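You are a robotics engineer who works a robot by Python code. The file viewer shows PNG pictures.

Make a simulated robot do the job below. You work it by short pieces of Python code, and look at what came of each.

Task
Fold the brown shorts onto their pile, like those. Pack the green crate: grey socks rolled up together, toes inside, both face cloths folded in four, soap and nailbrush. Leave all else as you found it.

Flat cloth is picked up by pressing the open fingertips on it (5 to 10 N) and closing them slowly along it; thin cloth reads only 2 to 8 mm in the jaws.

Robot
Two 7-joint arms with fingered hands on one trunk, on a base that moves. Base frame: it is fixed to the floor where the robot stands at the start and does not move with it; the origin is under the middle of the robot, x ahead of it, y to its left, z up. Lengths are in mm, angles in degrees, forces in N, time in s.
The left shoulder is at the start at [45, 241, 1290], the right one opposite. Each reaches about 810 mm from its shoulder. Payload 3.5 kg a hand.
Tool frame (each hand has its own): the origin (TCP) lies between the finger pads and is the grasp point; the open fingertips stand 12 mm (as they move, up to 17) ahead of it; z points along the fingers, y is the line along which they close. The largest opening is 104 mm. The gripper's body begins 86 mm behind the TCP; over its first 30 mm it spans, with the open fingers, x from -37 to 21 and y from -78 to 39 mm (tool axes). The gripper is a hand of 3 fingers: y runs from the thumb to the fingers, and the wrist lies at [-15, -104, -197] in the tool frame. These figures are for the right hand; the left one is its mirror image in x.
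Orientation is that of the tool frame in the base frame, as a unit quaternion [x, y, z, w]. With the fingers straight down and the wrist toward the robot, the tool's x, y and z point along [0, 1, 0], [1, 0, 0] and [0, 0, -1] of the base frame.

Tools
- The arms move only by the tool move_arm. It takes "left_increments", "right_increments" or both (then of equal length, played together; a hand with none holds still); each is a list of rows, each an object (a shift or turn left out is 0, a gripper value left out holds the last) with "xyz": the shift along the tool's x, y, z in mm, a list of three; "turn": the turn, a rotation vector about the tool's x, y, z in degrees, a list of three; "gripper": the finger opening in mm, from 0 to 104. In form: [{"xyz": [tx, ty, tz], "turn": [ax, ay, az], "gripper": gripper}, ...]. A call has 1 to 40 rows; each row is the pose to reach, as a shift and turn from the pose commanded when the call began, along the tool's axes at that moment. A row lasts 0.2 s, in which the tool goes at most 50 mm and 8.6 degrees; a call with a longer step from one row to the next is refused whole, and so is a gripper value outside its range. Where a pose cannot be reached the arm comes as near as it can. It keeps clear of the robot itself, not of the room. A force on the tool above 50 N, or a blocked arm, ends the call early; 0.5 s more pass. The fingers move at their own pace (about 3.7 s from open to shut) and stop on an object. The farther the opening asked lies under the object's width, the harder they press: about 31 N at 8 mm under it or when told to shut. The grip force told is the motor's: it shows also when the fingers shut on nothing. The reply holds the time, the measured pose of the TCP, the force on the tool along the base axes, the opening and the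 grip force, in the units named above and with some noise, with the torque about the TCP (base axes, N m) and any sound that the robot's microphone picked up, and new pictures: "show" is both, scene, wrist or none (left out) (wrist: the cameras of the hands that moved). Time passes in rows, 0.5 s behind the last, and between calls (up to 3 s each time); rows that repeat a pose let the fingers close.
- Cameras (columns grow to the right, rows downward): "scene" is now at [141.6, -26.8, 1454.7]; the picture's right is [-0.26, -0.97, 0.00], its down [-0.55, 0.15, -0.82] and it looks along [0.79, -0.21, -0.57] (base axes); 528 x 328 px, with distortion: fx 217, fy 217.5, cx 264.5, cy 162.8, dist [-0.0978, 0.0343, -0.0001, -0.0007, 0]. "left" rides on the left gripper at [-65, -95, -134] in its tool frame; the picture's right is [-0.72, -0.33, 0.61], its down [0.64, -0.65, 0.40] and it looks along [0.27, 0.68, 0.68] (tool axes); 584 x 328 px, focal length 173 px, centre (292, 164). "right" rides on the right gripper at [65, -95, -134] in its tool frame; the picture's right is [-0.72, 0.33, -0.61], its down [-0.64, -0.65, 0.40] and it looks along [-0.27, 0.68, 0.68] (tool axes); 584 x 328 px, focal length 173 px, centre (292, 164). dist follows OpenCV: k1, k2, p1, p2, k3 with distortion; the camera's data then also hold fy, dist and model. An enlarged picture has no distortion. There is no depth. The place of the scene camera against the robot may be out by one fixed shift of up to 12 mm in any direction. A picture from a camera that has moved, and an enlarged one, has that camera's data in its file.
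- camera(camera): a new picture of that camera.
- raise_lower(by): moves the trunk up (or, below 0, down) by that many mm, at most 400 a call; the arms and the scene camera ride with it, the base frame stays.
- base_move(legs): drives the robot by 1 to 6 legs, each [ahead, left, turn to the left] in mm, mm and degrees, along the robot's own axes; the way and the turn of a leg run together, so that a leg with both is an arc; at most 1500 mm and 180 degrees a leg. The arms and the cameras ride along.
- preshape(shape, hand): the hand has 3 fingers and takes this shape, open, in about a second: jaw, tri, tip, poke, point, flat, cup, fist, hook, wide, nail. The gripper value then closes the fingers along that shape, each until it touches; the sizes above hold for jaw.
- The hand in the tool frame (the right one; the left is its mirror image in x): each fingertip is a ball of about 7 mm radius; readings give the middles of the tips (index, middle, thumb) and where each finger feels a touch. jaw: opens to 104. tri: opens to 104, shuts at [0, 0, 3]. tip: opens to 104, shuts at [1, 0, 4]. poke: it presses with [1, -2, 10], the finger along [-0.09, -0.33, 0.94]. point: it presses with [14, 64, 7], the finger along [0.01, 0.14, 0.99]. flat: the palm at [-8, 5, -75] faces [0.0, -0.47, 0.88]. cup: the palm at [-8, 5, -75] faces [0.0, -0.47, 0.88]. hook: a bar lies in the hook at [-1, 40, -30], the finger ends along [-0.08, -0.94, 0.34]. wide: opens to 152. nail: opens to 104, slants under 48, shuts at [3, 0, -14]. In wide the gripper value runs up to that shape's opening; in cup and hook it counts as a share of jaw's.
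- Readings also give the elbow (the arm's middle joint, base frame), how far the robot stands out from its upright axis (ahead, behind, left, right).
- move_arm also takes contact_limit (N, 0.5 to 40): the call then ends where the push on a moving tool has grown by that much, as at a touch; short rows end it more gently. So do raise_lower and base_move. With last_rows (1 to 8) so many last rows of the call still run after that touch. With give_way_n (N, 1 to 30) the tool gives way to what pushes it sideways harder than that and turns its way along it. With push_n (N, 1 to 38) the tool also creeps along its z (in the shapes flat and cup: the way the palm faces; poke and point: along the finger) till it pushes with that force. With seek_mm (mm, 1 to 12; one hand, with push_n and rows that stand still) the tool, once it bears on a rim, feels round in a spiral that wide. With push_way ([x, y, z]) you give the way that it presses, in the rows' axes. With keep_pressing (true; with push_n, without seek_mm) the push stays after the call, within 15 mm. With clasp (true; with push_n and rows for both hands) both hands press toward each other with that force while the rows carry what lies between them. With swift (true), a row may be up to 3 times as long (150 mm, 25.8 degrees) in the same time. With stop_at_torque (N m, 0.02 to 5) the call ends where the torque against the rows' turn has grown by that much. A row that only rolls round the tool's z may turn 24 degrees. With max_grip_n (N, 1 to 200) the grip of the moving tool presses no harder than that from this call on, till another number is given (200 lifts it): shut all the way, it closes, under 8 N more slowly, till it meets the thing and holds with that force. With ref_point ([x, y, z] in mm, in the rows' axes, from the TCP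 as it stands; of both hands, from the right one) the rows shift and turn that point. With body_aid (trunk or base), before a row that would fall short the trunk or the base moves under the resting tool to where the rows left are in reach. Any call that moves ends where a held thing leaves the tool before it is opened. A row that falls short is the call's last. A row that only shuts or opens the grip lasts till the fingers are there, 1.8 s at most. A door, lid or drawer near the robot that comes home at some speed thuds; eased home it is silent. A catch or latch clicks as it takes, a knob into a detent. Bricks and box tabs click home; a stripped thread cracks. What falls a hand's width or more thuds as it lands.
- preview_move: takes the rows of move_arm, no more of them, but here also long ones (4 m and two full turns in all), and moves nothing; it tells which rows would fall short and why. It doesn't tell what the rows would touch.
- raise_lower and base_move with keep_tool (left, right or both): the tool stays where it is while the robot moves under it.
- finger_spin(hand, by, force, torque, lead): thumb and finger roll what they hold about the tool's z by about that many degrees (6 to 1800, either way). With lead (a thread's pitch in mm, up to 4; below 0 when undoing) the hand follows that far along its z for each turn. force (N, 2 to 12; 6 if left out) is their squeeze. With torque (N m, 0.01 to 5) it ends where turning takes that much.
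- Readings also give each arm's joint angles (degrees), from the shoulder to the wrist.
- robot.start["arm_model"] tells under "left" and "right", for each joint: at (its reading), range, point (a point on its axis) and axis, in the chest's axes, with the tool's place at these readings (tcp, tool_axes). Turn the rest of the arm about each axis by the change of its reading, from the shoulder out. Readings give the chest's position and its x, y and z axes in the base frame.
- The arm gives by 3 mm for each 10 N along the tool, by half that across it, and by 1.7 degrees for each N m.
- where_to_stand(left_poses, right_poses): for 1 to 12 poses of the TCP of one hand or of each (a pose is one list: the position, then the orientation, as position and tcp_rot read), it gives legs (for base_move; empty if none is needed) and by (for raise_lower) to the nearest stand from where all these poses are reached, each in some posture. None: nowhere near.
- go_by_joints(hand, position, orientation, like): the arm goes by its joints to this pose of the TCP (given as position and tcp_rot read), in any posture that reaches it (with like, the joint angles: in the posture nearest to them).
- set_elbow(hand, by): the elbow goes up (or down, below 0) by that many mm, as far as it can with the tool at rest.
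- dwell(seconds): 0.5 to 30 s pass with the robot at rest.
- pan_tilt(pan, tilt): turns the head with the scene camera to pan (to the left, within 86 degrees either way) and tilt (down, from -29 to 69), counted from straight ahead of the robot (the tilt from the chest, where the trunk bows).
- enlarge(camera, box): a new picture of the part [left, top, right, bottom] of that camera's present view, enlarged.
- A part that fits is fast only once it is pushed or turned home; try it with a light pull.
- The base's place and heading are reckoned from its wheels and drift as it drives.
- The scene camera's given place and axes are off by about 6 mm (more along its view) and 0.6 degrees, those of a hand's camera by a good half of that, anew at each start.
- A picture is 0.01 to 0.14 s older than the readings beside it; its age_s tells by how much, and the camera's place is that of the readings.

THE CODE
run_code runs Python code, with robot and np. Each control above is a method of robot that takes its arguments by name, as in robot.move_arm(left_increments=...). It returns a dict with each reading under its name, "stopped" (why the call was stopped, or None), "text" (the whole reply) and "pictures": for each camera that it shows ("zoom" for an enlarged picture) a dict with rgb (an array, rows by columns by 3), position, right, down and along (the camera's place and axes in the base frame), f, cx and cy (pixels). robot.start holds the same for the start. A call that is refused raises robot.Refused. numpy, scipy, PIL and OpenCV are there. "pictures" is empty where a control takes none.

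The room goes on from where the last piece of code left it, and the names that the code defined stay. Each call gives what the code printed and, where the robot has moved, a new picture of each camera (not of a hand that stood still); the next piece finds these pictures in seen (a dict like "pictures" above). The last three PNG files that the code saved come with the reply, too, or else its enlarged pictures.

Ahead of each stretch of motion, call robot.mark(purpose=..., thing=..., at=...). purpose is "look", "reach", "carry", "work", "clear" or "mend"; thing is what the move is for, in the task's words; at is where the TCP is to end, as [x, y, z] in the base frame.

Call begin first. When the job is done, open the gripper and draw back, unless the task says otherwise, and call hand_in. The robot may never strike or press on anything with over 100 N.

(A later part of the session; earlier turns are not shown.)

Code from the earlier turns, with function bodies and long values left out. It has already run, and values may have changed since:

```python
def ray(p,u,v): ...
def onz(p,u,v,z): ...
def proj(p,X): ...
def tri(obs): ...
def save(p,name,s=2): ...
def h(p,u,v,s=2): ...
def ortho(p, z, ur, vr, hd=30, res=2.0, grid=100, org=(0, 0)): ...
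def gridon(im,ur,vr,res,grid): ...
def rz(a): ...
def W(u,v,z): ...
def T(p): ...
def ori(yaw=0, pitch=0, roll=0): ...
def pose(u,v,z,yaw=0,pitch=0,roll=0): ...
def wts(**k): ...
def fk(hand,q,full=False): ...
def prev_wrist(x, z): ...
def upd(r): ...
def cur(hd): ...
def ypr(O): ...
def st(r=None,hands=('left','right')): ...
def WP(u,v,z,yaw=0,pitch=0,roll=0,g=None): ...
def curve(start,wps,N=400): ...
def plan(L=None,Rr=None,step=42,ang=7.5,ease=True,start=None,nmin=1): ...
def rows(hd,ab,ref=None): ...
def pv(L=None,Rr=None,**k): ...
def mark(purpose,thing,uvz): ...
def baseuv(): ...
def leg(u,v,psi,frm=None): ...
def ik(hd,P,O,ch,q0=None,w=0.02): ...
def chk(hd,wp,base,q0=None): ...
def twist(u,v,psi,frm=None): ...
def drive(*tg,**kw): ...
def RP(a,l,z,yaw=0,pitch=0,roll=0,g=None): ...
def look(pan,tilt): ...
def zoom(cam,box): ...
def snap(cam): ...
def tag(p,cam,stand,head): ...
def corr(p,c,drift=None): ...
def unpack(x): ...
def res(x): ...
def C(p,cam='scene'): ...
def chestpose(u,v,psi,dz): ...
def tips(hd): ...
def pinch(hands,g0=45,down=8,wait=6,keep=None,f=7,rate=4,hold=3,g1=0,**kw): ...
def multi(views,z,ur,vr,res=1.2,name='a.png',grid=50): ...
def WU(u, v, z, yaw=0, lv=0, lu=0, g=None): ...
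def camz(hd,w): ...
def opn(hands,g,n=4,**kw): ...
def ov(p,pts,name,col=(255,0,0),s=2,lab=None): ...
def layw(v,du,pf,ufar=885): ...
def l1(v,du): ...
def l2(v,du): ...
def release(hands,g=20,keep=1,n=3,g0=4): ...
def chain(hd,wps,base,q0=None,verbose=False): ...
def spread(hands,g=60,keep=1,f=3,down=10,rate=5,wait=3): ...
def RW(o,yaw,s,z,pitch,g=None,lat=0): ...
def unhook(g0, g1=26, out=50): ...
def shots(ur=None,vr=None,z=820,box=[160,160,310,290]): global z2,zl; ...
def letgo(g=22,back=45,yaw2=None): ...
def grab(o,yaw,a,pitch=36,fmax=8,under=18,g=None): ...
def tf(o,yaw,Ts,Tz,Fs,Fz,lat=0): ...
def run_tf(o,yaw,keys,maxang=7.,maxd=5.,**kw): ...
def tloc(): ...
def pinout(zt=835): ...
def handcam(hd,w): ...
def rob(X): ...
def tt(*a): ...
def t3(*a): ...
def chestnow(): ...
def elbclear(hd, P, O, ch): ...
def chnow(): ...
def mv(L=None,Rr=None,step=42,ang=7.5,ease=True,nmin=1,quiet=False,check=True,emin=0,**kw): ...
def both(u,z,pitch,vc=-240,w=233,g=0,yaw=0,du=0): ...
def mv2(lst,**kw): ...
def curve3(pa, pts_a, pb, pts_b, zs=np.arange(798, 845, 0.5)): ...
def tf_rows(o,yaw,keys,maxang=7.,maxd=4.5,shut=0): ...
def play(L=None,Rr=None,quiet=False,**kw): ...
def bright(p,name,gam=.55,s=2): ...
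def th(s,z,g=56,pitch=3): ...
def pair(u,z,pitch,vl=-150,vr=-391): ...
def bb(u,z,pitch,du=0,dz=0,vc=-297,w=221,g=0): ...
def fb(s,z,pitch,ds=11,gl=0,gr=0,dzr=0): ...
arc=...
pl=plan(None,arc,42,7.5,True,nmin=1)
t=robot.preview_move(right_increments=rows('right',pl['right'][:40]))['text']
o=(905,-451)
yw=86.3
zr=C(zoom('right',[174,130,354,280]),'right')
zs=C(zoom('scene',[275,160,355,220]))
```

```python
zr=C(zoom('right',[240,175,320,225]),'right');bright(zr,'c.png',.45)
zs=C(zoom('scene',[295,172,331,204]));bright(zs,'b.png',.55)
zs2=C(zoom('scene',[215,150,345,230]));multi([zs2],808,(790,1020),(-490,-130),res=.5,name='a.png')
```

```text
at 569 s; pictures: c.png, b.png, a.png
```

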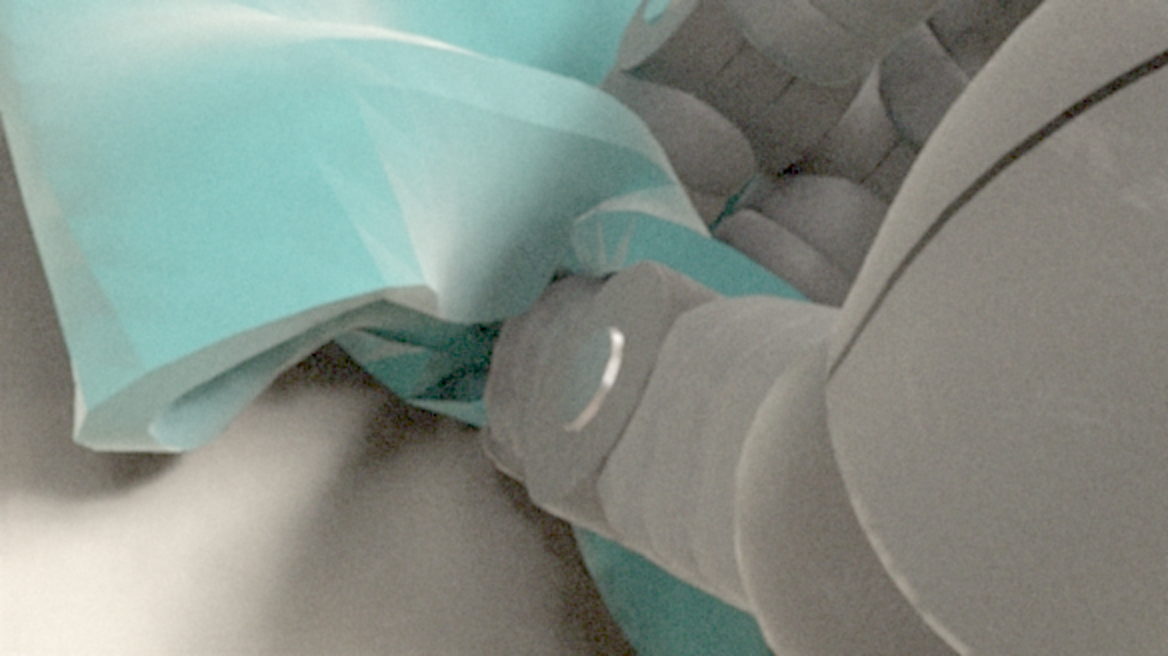

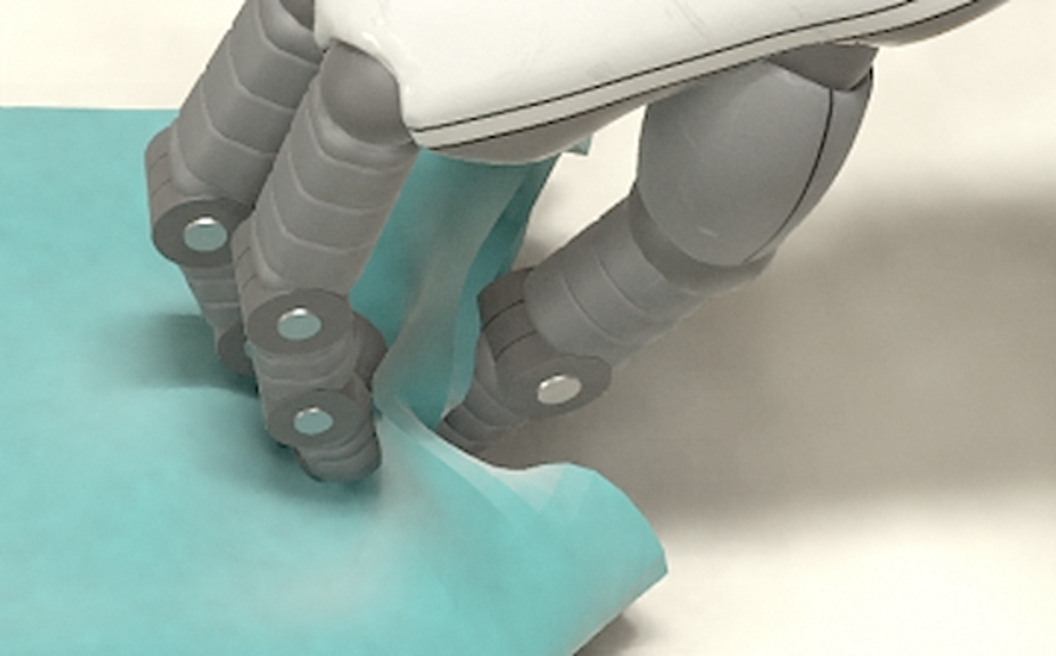

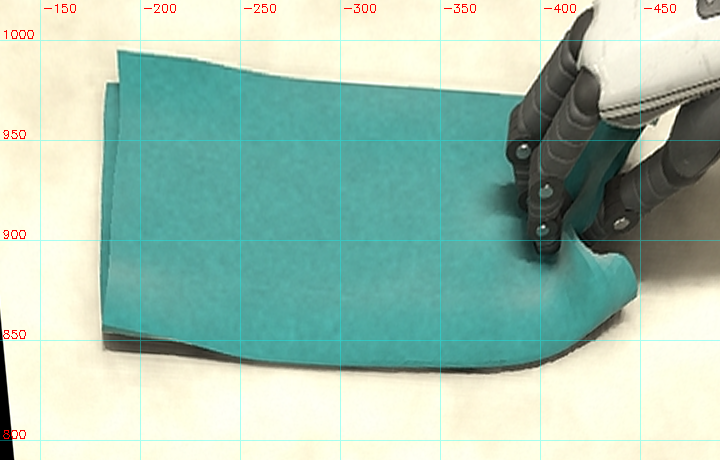

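```python
mark('work','teal face cloth',(918,-240,846))
o=(907.4,-412.3);yw=86.3
r=mv(Rr=[RW(o,yw,8,855,8,0),RW(o,yw,45,897,6,0)],step=22)
zr=C(zoom('right',[104,100,354,328]),'right');bright(zr,'c.png',.6)
zs=C(zoom('scene',[225,140,335,220]));bright(zs,'b.png',.8)
zl=C(zoom('left',[420,0,584,130]),'left');bright(zl,'a.png',.8)
```

```text
R uvz [ 910.  -367.2  894.6] ypr [87.  6.  0.] F [-0.5 -0.6  0.6] gap 7.0 grip 19.8 q [75, 56, -73, 82, 112, -58, -57] elb [ 691. -654. 1108.]
base uv [ 317.9 -269.3] psi 16.1 chest [ 368.4 -253.  1181.4] t 571.0
  > right joints allow a turn about the tool's z of: [210.0, -120.0]
at 571 s; pictures: scene, right, c.png, b.png, a.png
```

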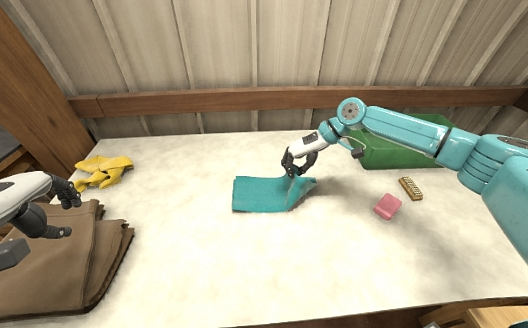

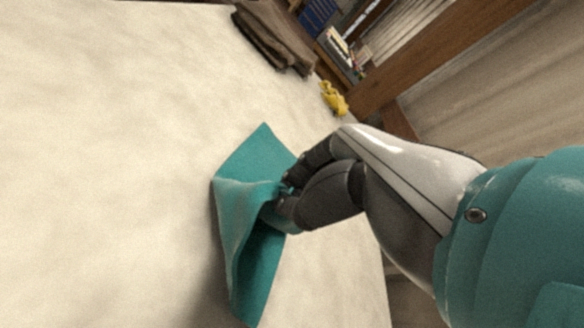

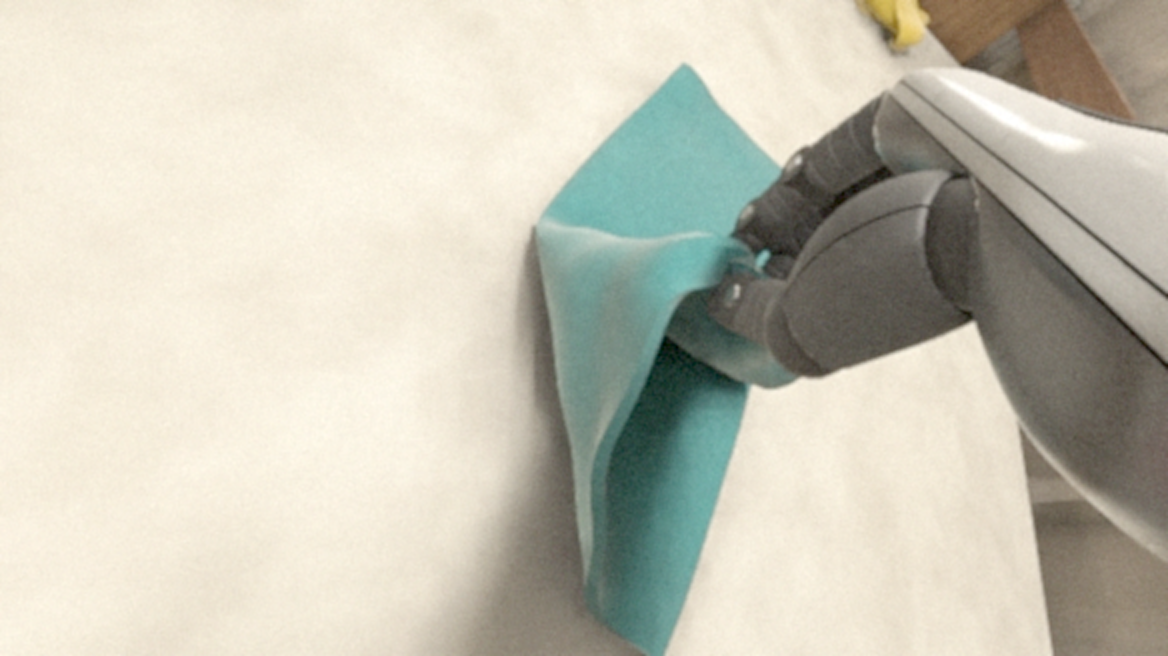

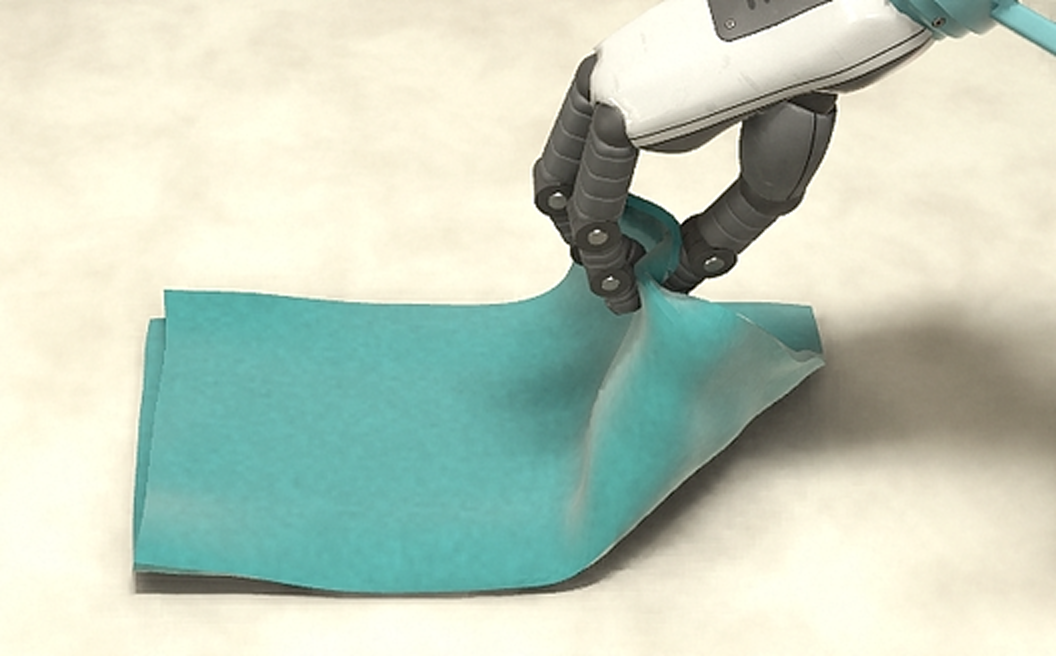

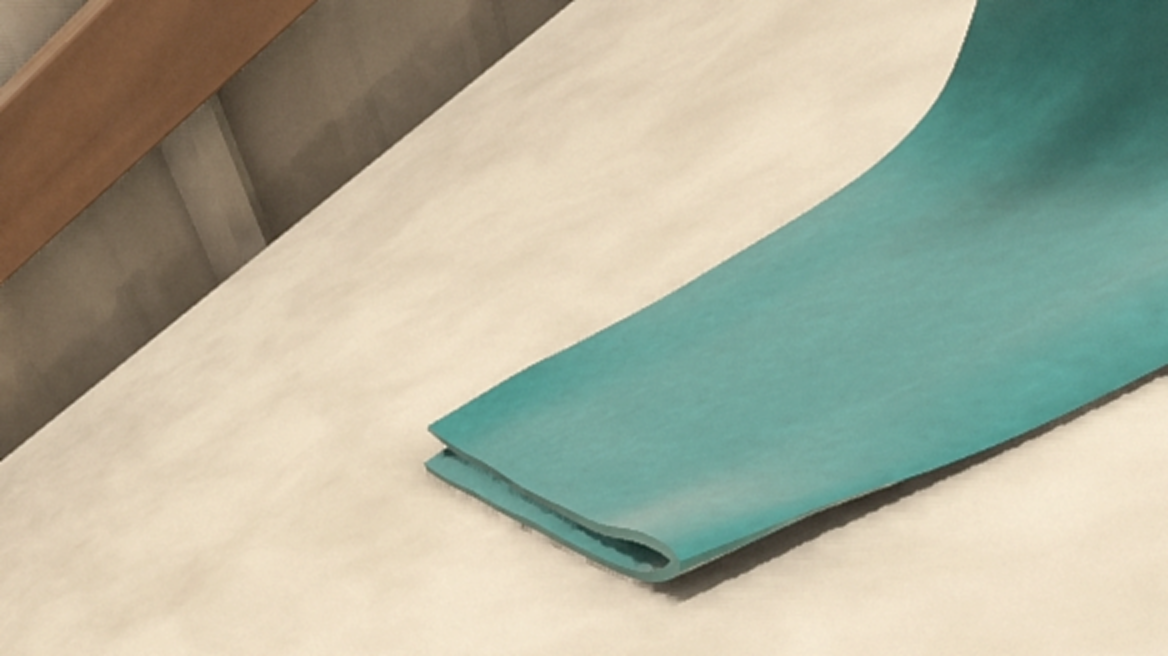

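```python
print('far R bottom',T(onz(*h(zs,810,307),804)),'far L bottom',T(onz(*h(zs,149,319),804)),'near L',T(onz(*h(zs,135,572),812)))
print('near R corner',t3(h(zs,823,363),h(zr,592,605)),'far R',t3(h(zs,810,307),h(zr,661,654)))
zr2=C(zoom('right',[240,165,320,235]),'right');bright(zr2,'c.png',.5)
zs2=C(zoom('scene',[275,155,325,200]));bright(zs2,'b.png',.6)
```

```text
far R bottom [ 969.8 -457.5  804. ] far L bottom [ 982.2 -182.5  804. ] near L [ 850.9 -182.1  812. ]
near R corner (array([ 936.2, -452. ,  809.3]), [2.1, 2.1]) far R (array([ 971.2, -456.7,  804.8]), [1.9, 1.9])
at 571 s; pictures: c.png, b.png
```

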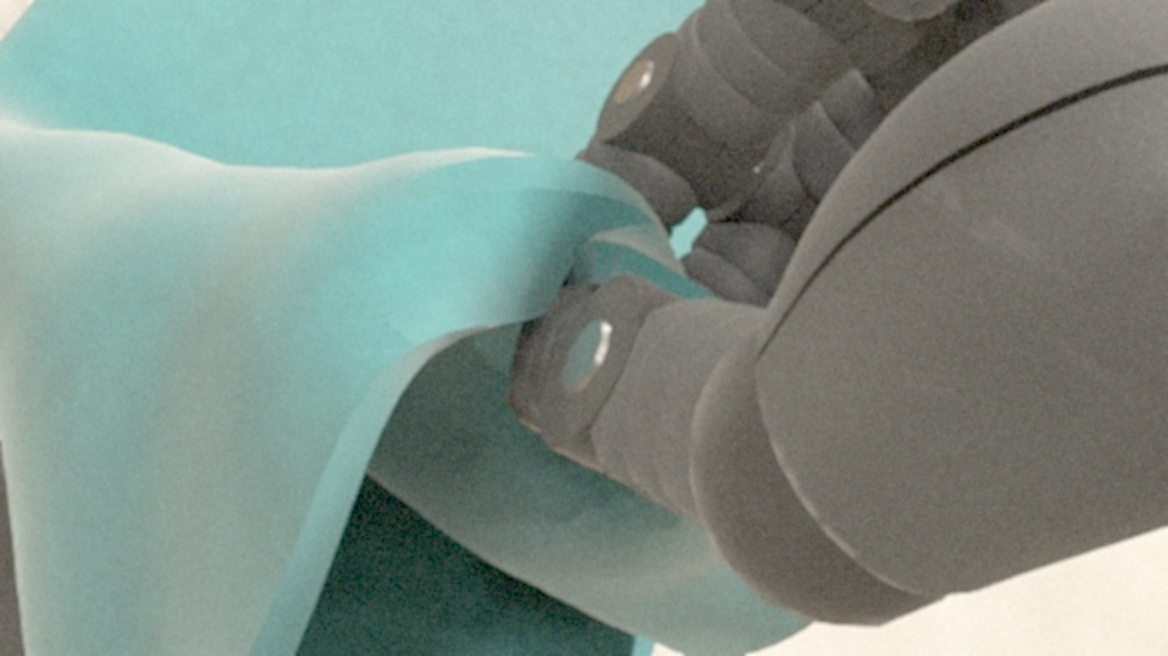

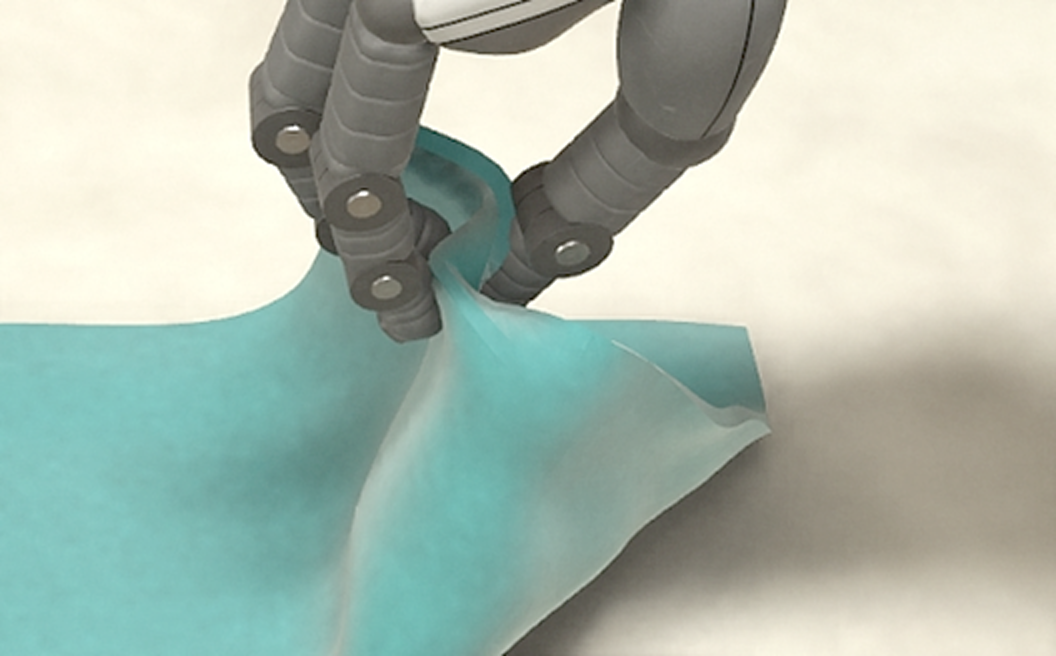

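```python
mark('mend','teal face cloth',(897,-424,822))
r=mv(Rr=[RW(o,yw,4,853,8,0,6),RW(o,yw,-10,823,10,0,11)],step=20)
zr=C(zoom('right',[174,130,354,290]),'right');bright(zr,'c.png',.6)
zs=C(zoom('scene',[275,155,345,220]));bright(zs,'b.png',.7)
zs2=C(zoom('scene',[215,150,345,230]));multi([zs2],808,(790,1020),(-490,-130),res=.5,name='a.png')
```

```text
R uvz [ 895.9 -422.5  822.8] ypr [86. 10. -0.] F [-0.2 -0.7  0.5] gap 7.0 grip 19.8 q [62, 60, -71, 78, 123, -53, -76] elb [ 662. -678. 1084.]
base uv [ 317.9 -269.3] psi 16.1 chest [ 368.4 -253.  1181.2] t 572.8
  > right joints allow a turn about the tool's z of: [30.0, -110.0]
at 573 s; pictures: scene, right, c.png, b.png, a.png
```

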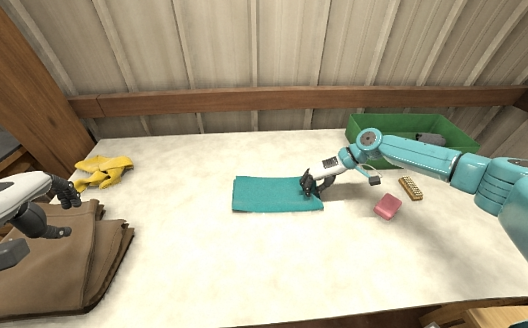

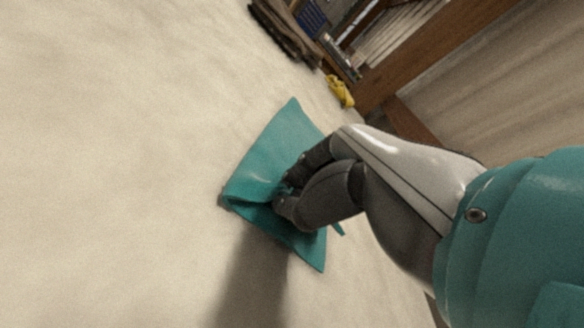

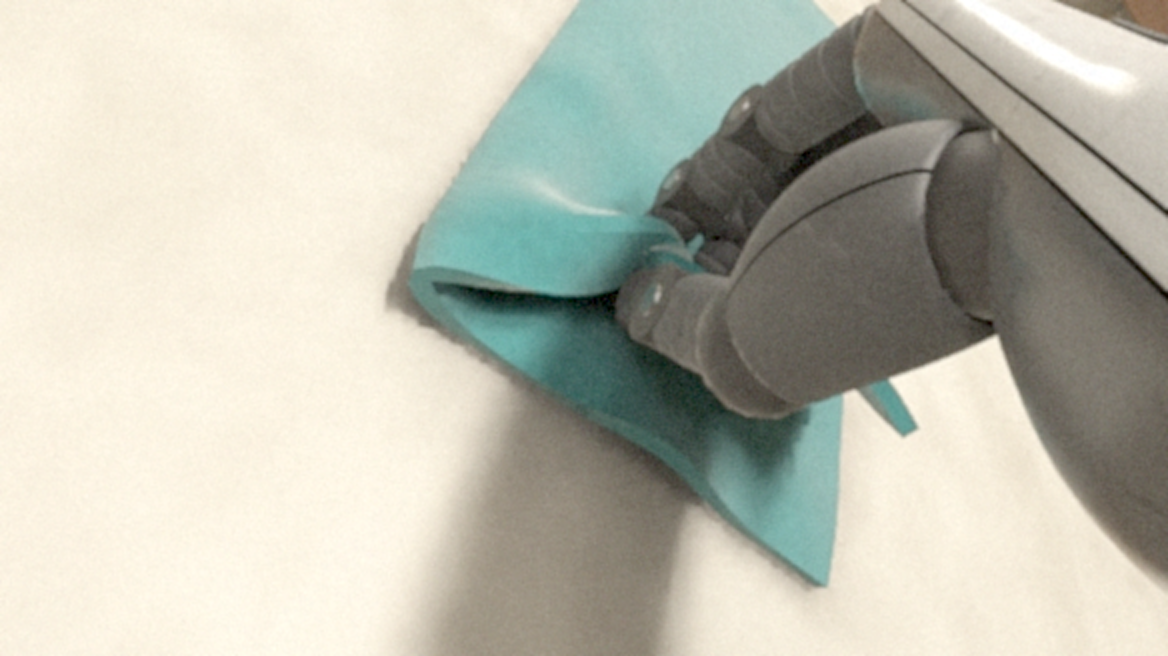

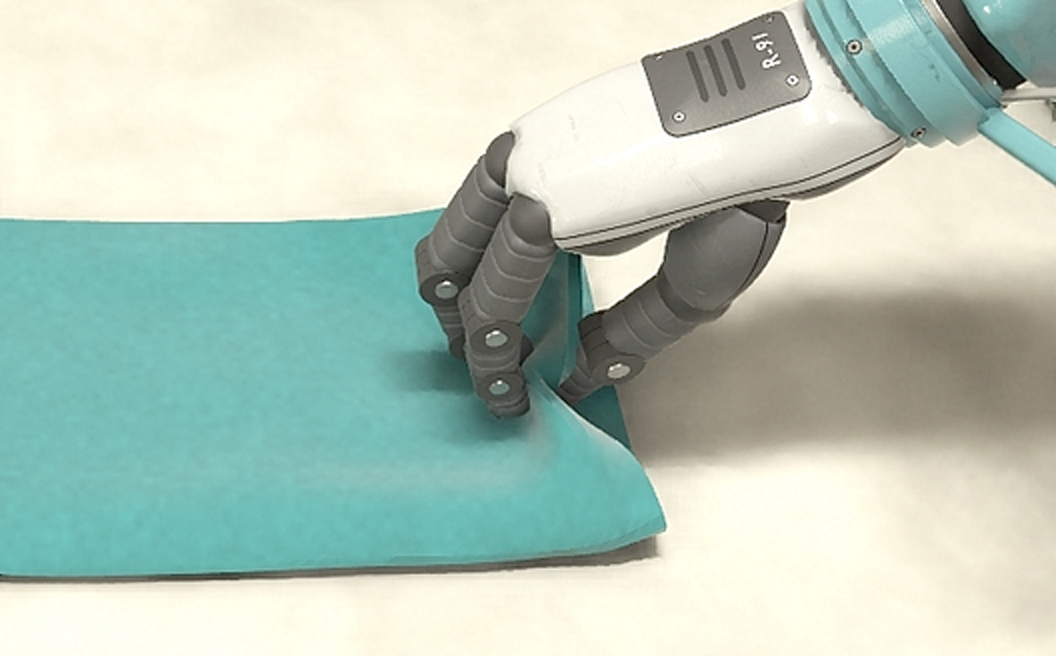

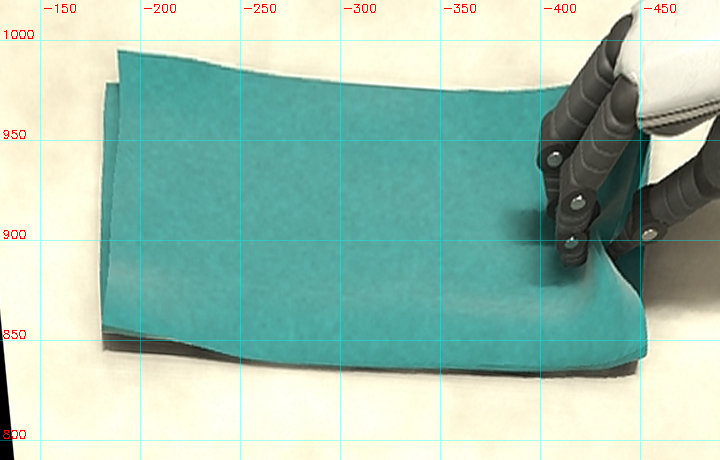

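```python
o=(900,-453);yw=86.3
mark('mend','teal face cloth',(902,-432,818))
ab=tf_rows(o,yw,[[20,818.5,41,821.5],[5,820,46,825],[-14,820,54,826],[-15,818,56,825]])
ab+=[ab[-1]]
play(Rr=ab);print(tips('right'))
zr=C(zoom('right',[174,130,354,290]),'right');bright(zr,'c.png',.6)
zs=C(zoom('scene',[275,155,345,220]));bright(zs,'b.png',.7)
zs2=C(zoom('scene',[215,150,345,230]));multi([zs2,zr],806,(790,1020),(-490,-330),res=.4,name='a.png')
```

```text
R uvz [ 901.2 -432.8  825.1] ypr [87.  6. -0.] F [ 0.5 -0.7  0.2] gap 55.1 grip 0.1 q [65, 60, -72, 77, 119, -55, -73] elb [ 667. -675. 1089.]
base uv [ 317.9 -269.3] psi 16.1 chest [ 368.5 -253.  1181.2] t 575.6
  > right joints allow a turn about the tool's z of: [30.0, -110.0]
[[ 897.9 -396.   824.4]
 [ 914.6 -397.6  824.5]
 [ 899.  -468.3  818.4]]
at 576 s; pictures: scene, right, c.png, b.png, a.png
```

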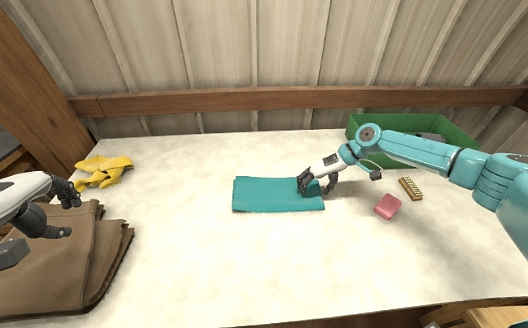

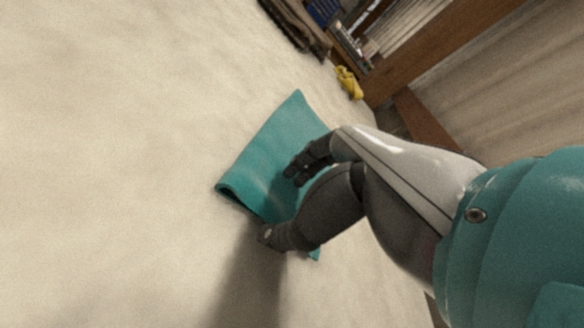

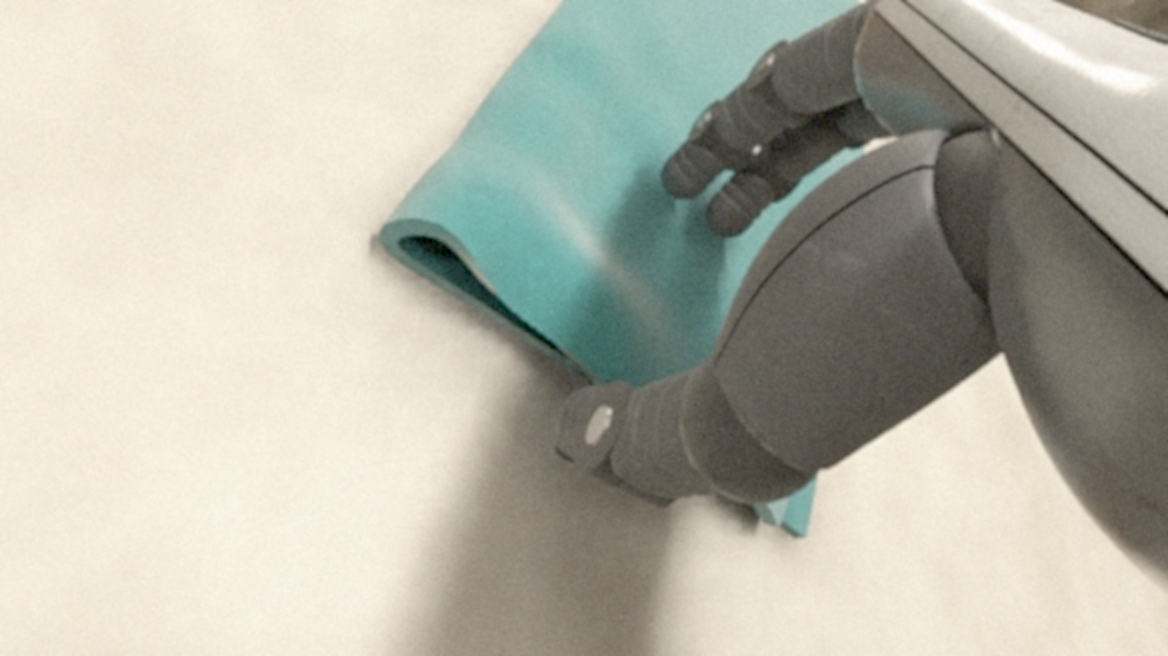

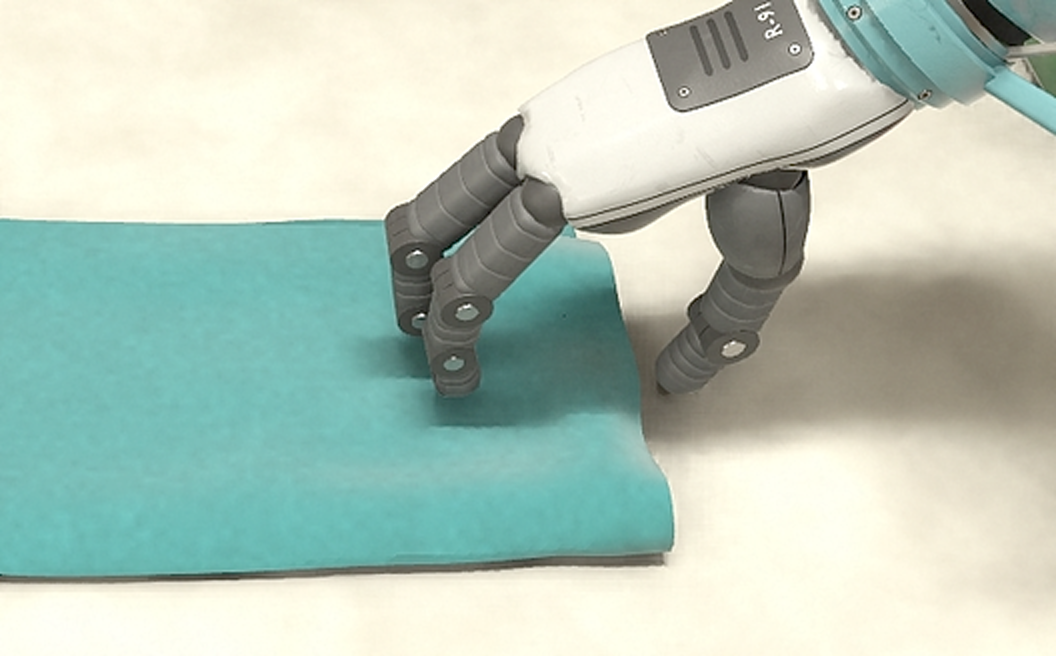

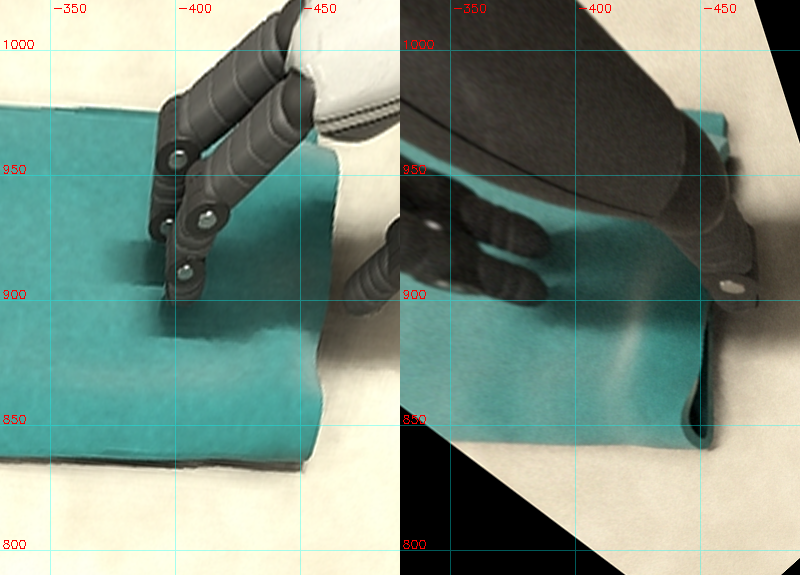

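```python
zr=C(zoom('right',[290,238,335,272]),'right');bright(zr,'c.png',.6)
zs=C(zoom('scene',[305,170,335,195]));bright(zs,'b.png',.7)
pl_=C(snap('left'),'left');print(proj(pl_,np.array([W(960,-455,808)])))
```

```text
[[643.5 -32. ]]
at 576 s; pictures: c.png, b.png
```

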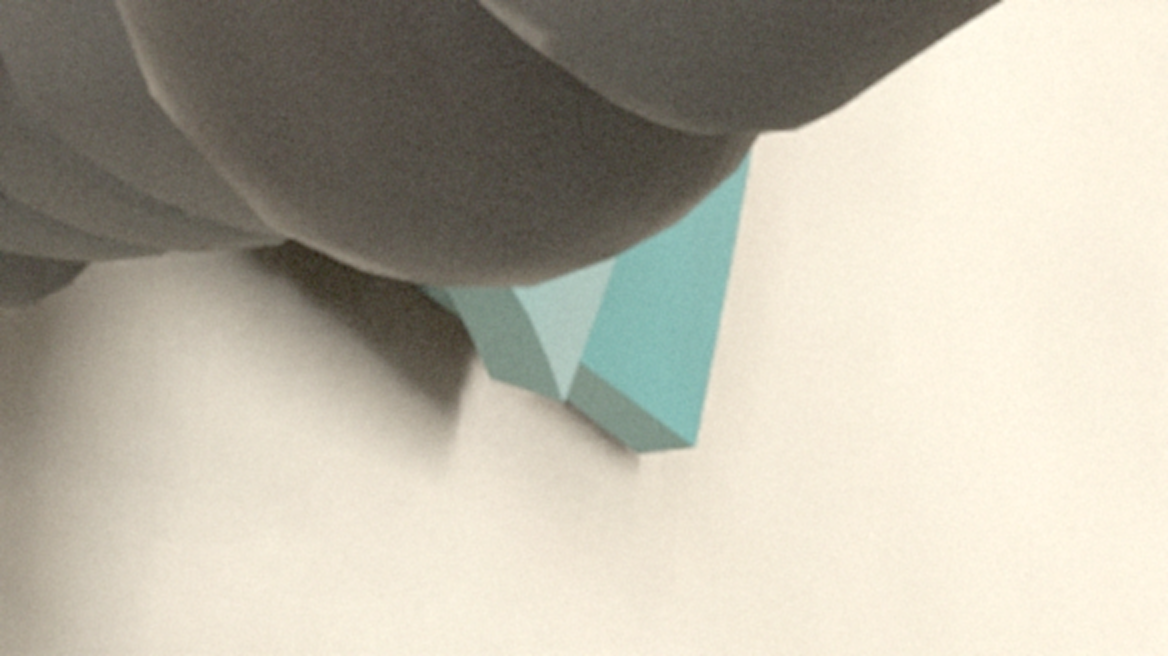

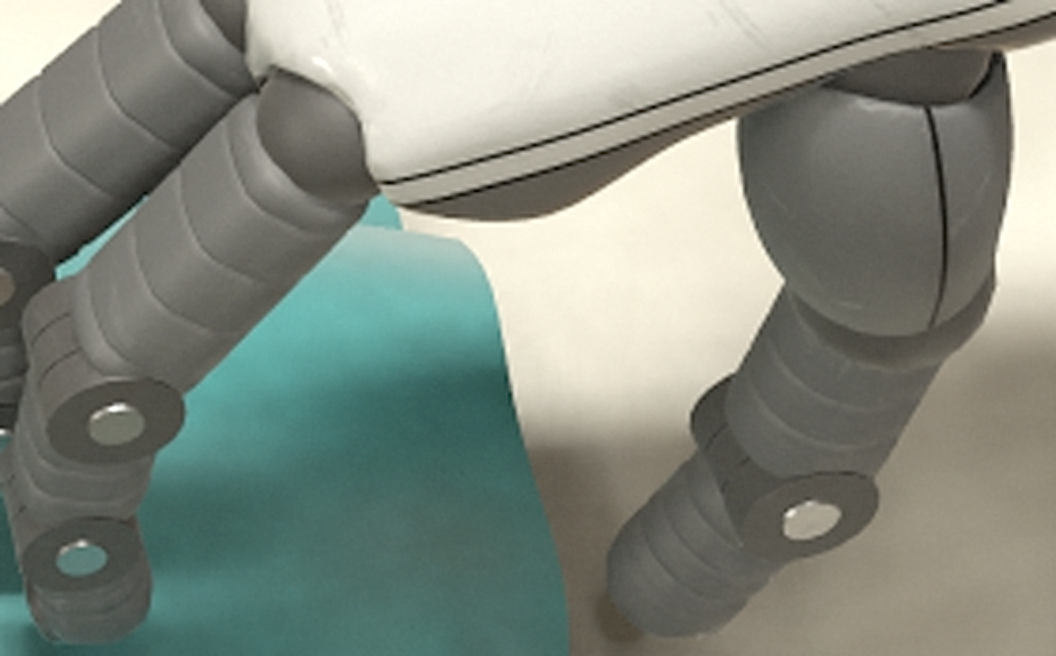

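```python
o=(904,-453);yw=86.3
mark('reach','teal face cloth',(906,-413,815))
k0=[-15,808.2,53,815.5]
ab=[tf(o,yw,-15,813,54,820),tf(o,yw,*k0),tf(o,yw,*k0)]
ab+=tf_rows(o,yw,[k0,[-5,808.1,53,814.8],[15,808.1,53,814.8],[30,807.8,52.5,816.2]],shut=4)
play(Rr=ab,max_grip_n=18);print(tips('right'))
zr=C(zoom('right',[174,130,354,290]),'right');bright(zr,'c.png',.6)
zr2=C(zoom('right',[240,175,320,225]),'right');bright(zr2,'a.png',.45)
zs=C(zoom('scene',[285,160,335,215]));bright(zs,'b.png',.6)
```

```text
R uvz [ 906.8 -412.4  815.3] ypr [86. 21. -0.] F [ 0.  -2.3  0.6] gap 10.9 grip 17.8 q [56, 56, -65, 67, 136, -56, -92] elb [ 661. -665. 1060.]
base uv [ 317.9 -269.3] psi 16.1 chest [ 368.2 -253.  1181.7] t 579.9
  > right joints allow a turn about the tool's z of: [40.0, -90.0]
[[ 901.1 -398.9  816.5]
 [ 918.4 -401.2  816.7]
 [ 905.6 -417.6  812.4]]
at 580 s; pictures: scene, right, c.png, a.png, b.png
```

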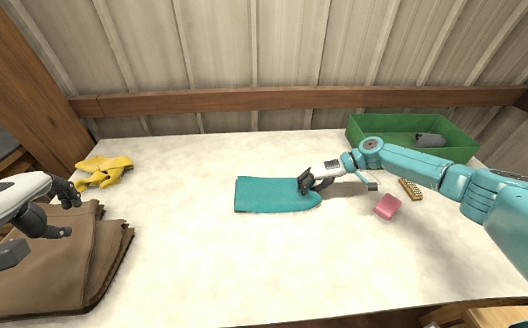

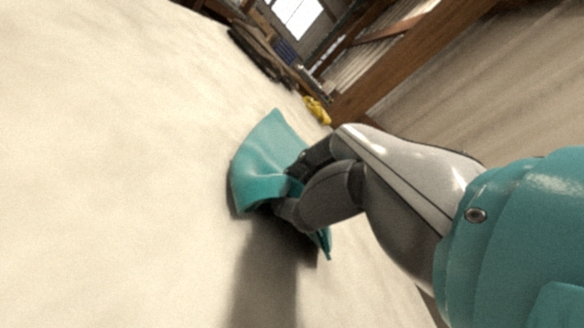

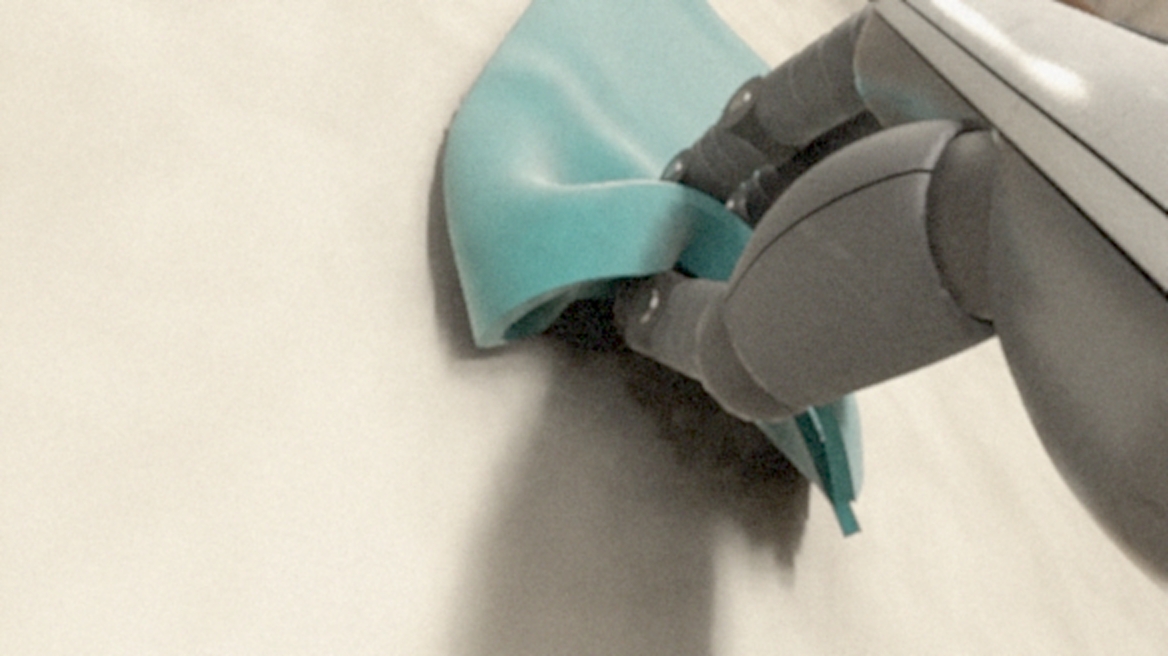

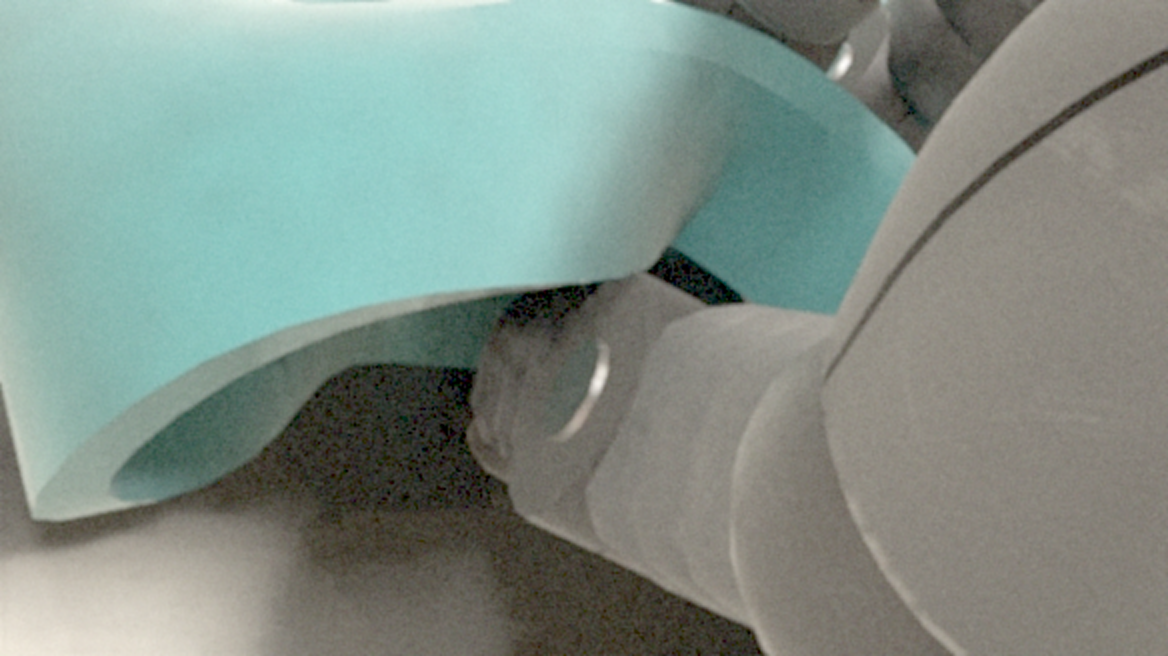

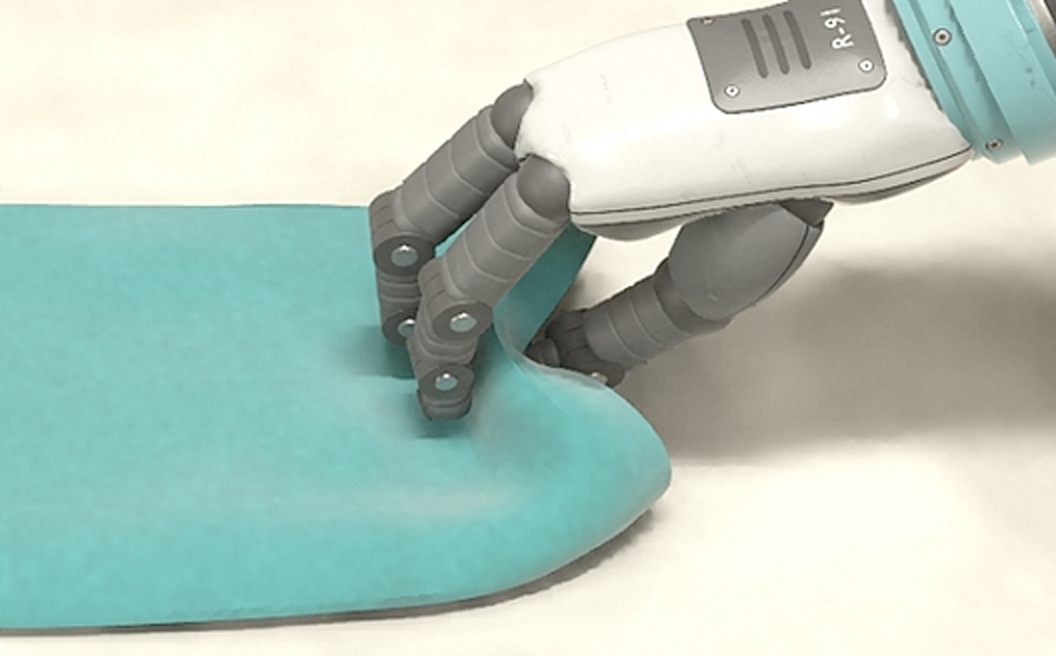

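```python
mark('work','teal face cloth',(918,-240,846))
o=(906.8,-412.4);yw=86.3
r=mv(Rr=[RW(o,yw,8,855,15,0),RW(o,yw,45,895,8,0),RW(o,yw,85,903,4,0)],step=22)
zr=C(zoom('right',[104,100,354,328]),'right');bright(zr,'c.png',.6)
zs=C(zoom('scene',[225,140,335,220]));bright(zs,'b.png',.8)
zl=C(zoom('left',[420,0,584,130]),'left');bright(zl,'a.png',.8)
```

```text
R uvz [ 912.5 -327.9  903.4] ypr [86.  4.  0.] F [-0.7 -0.8  0.2] gap 8.1 grip 17.9 q [79, 50, -77, 82, 109, -57, -50] elb [ 709. -629. 1115.]
base uv [ 317.9 -269.3] psi 16.1 chest [ 368.3 -252.9 1181.6] t 581.9
  > right joints allow a turn about the tool's z of: [210.0, -80.0]
at 582 s; pictures: scene, right, c.png, b.png, a.png
```

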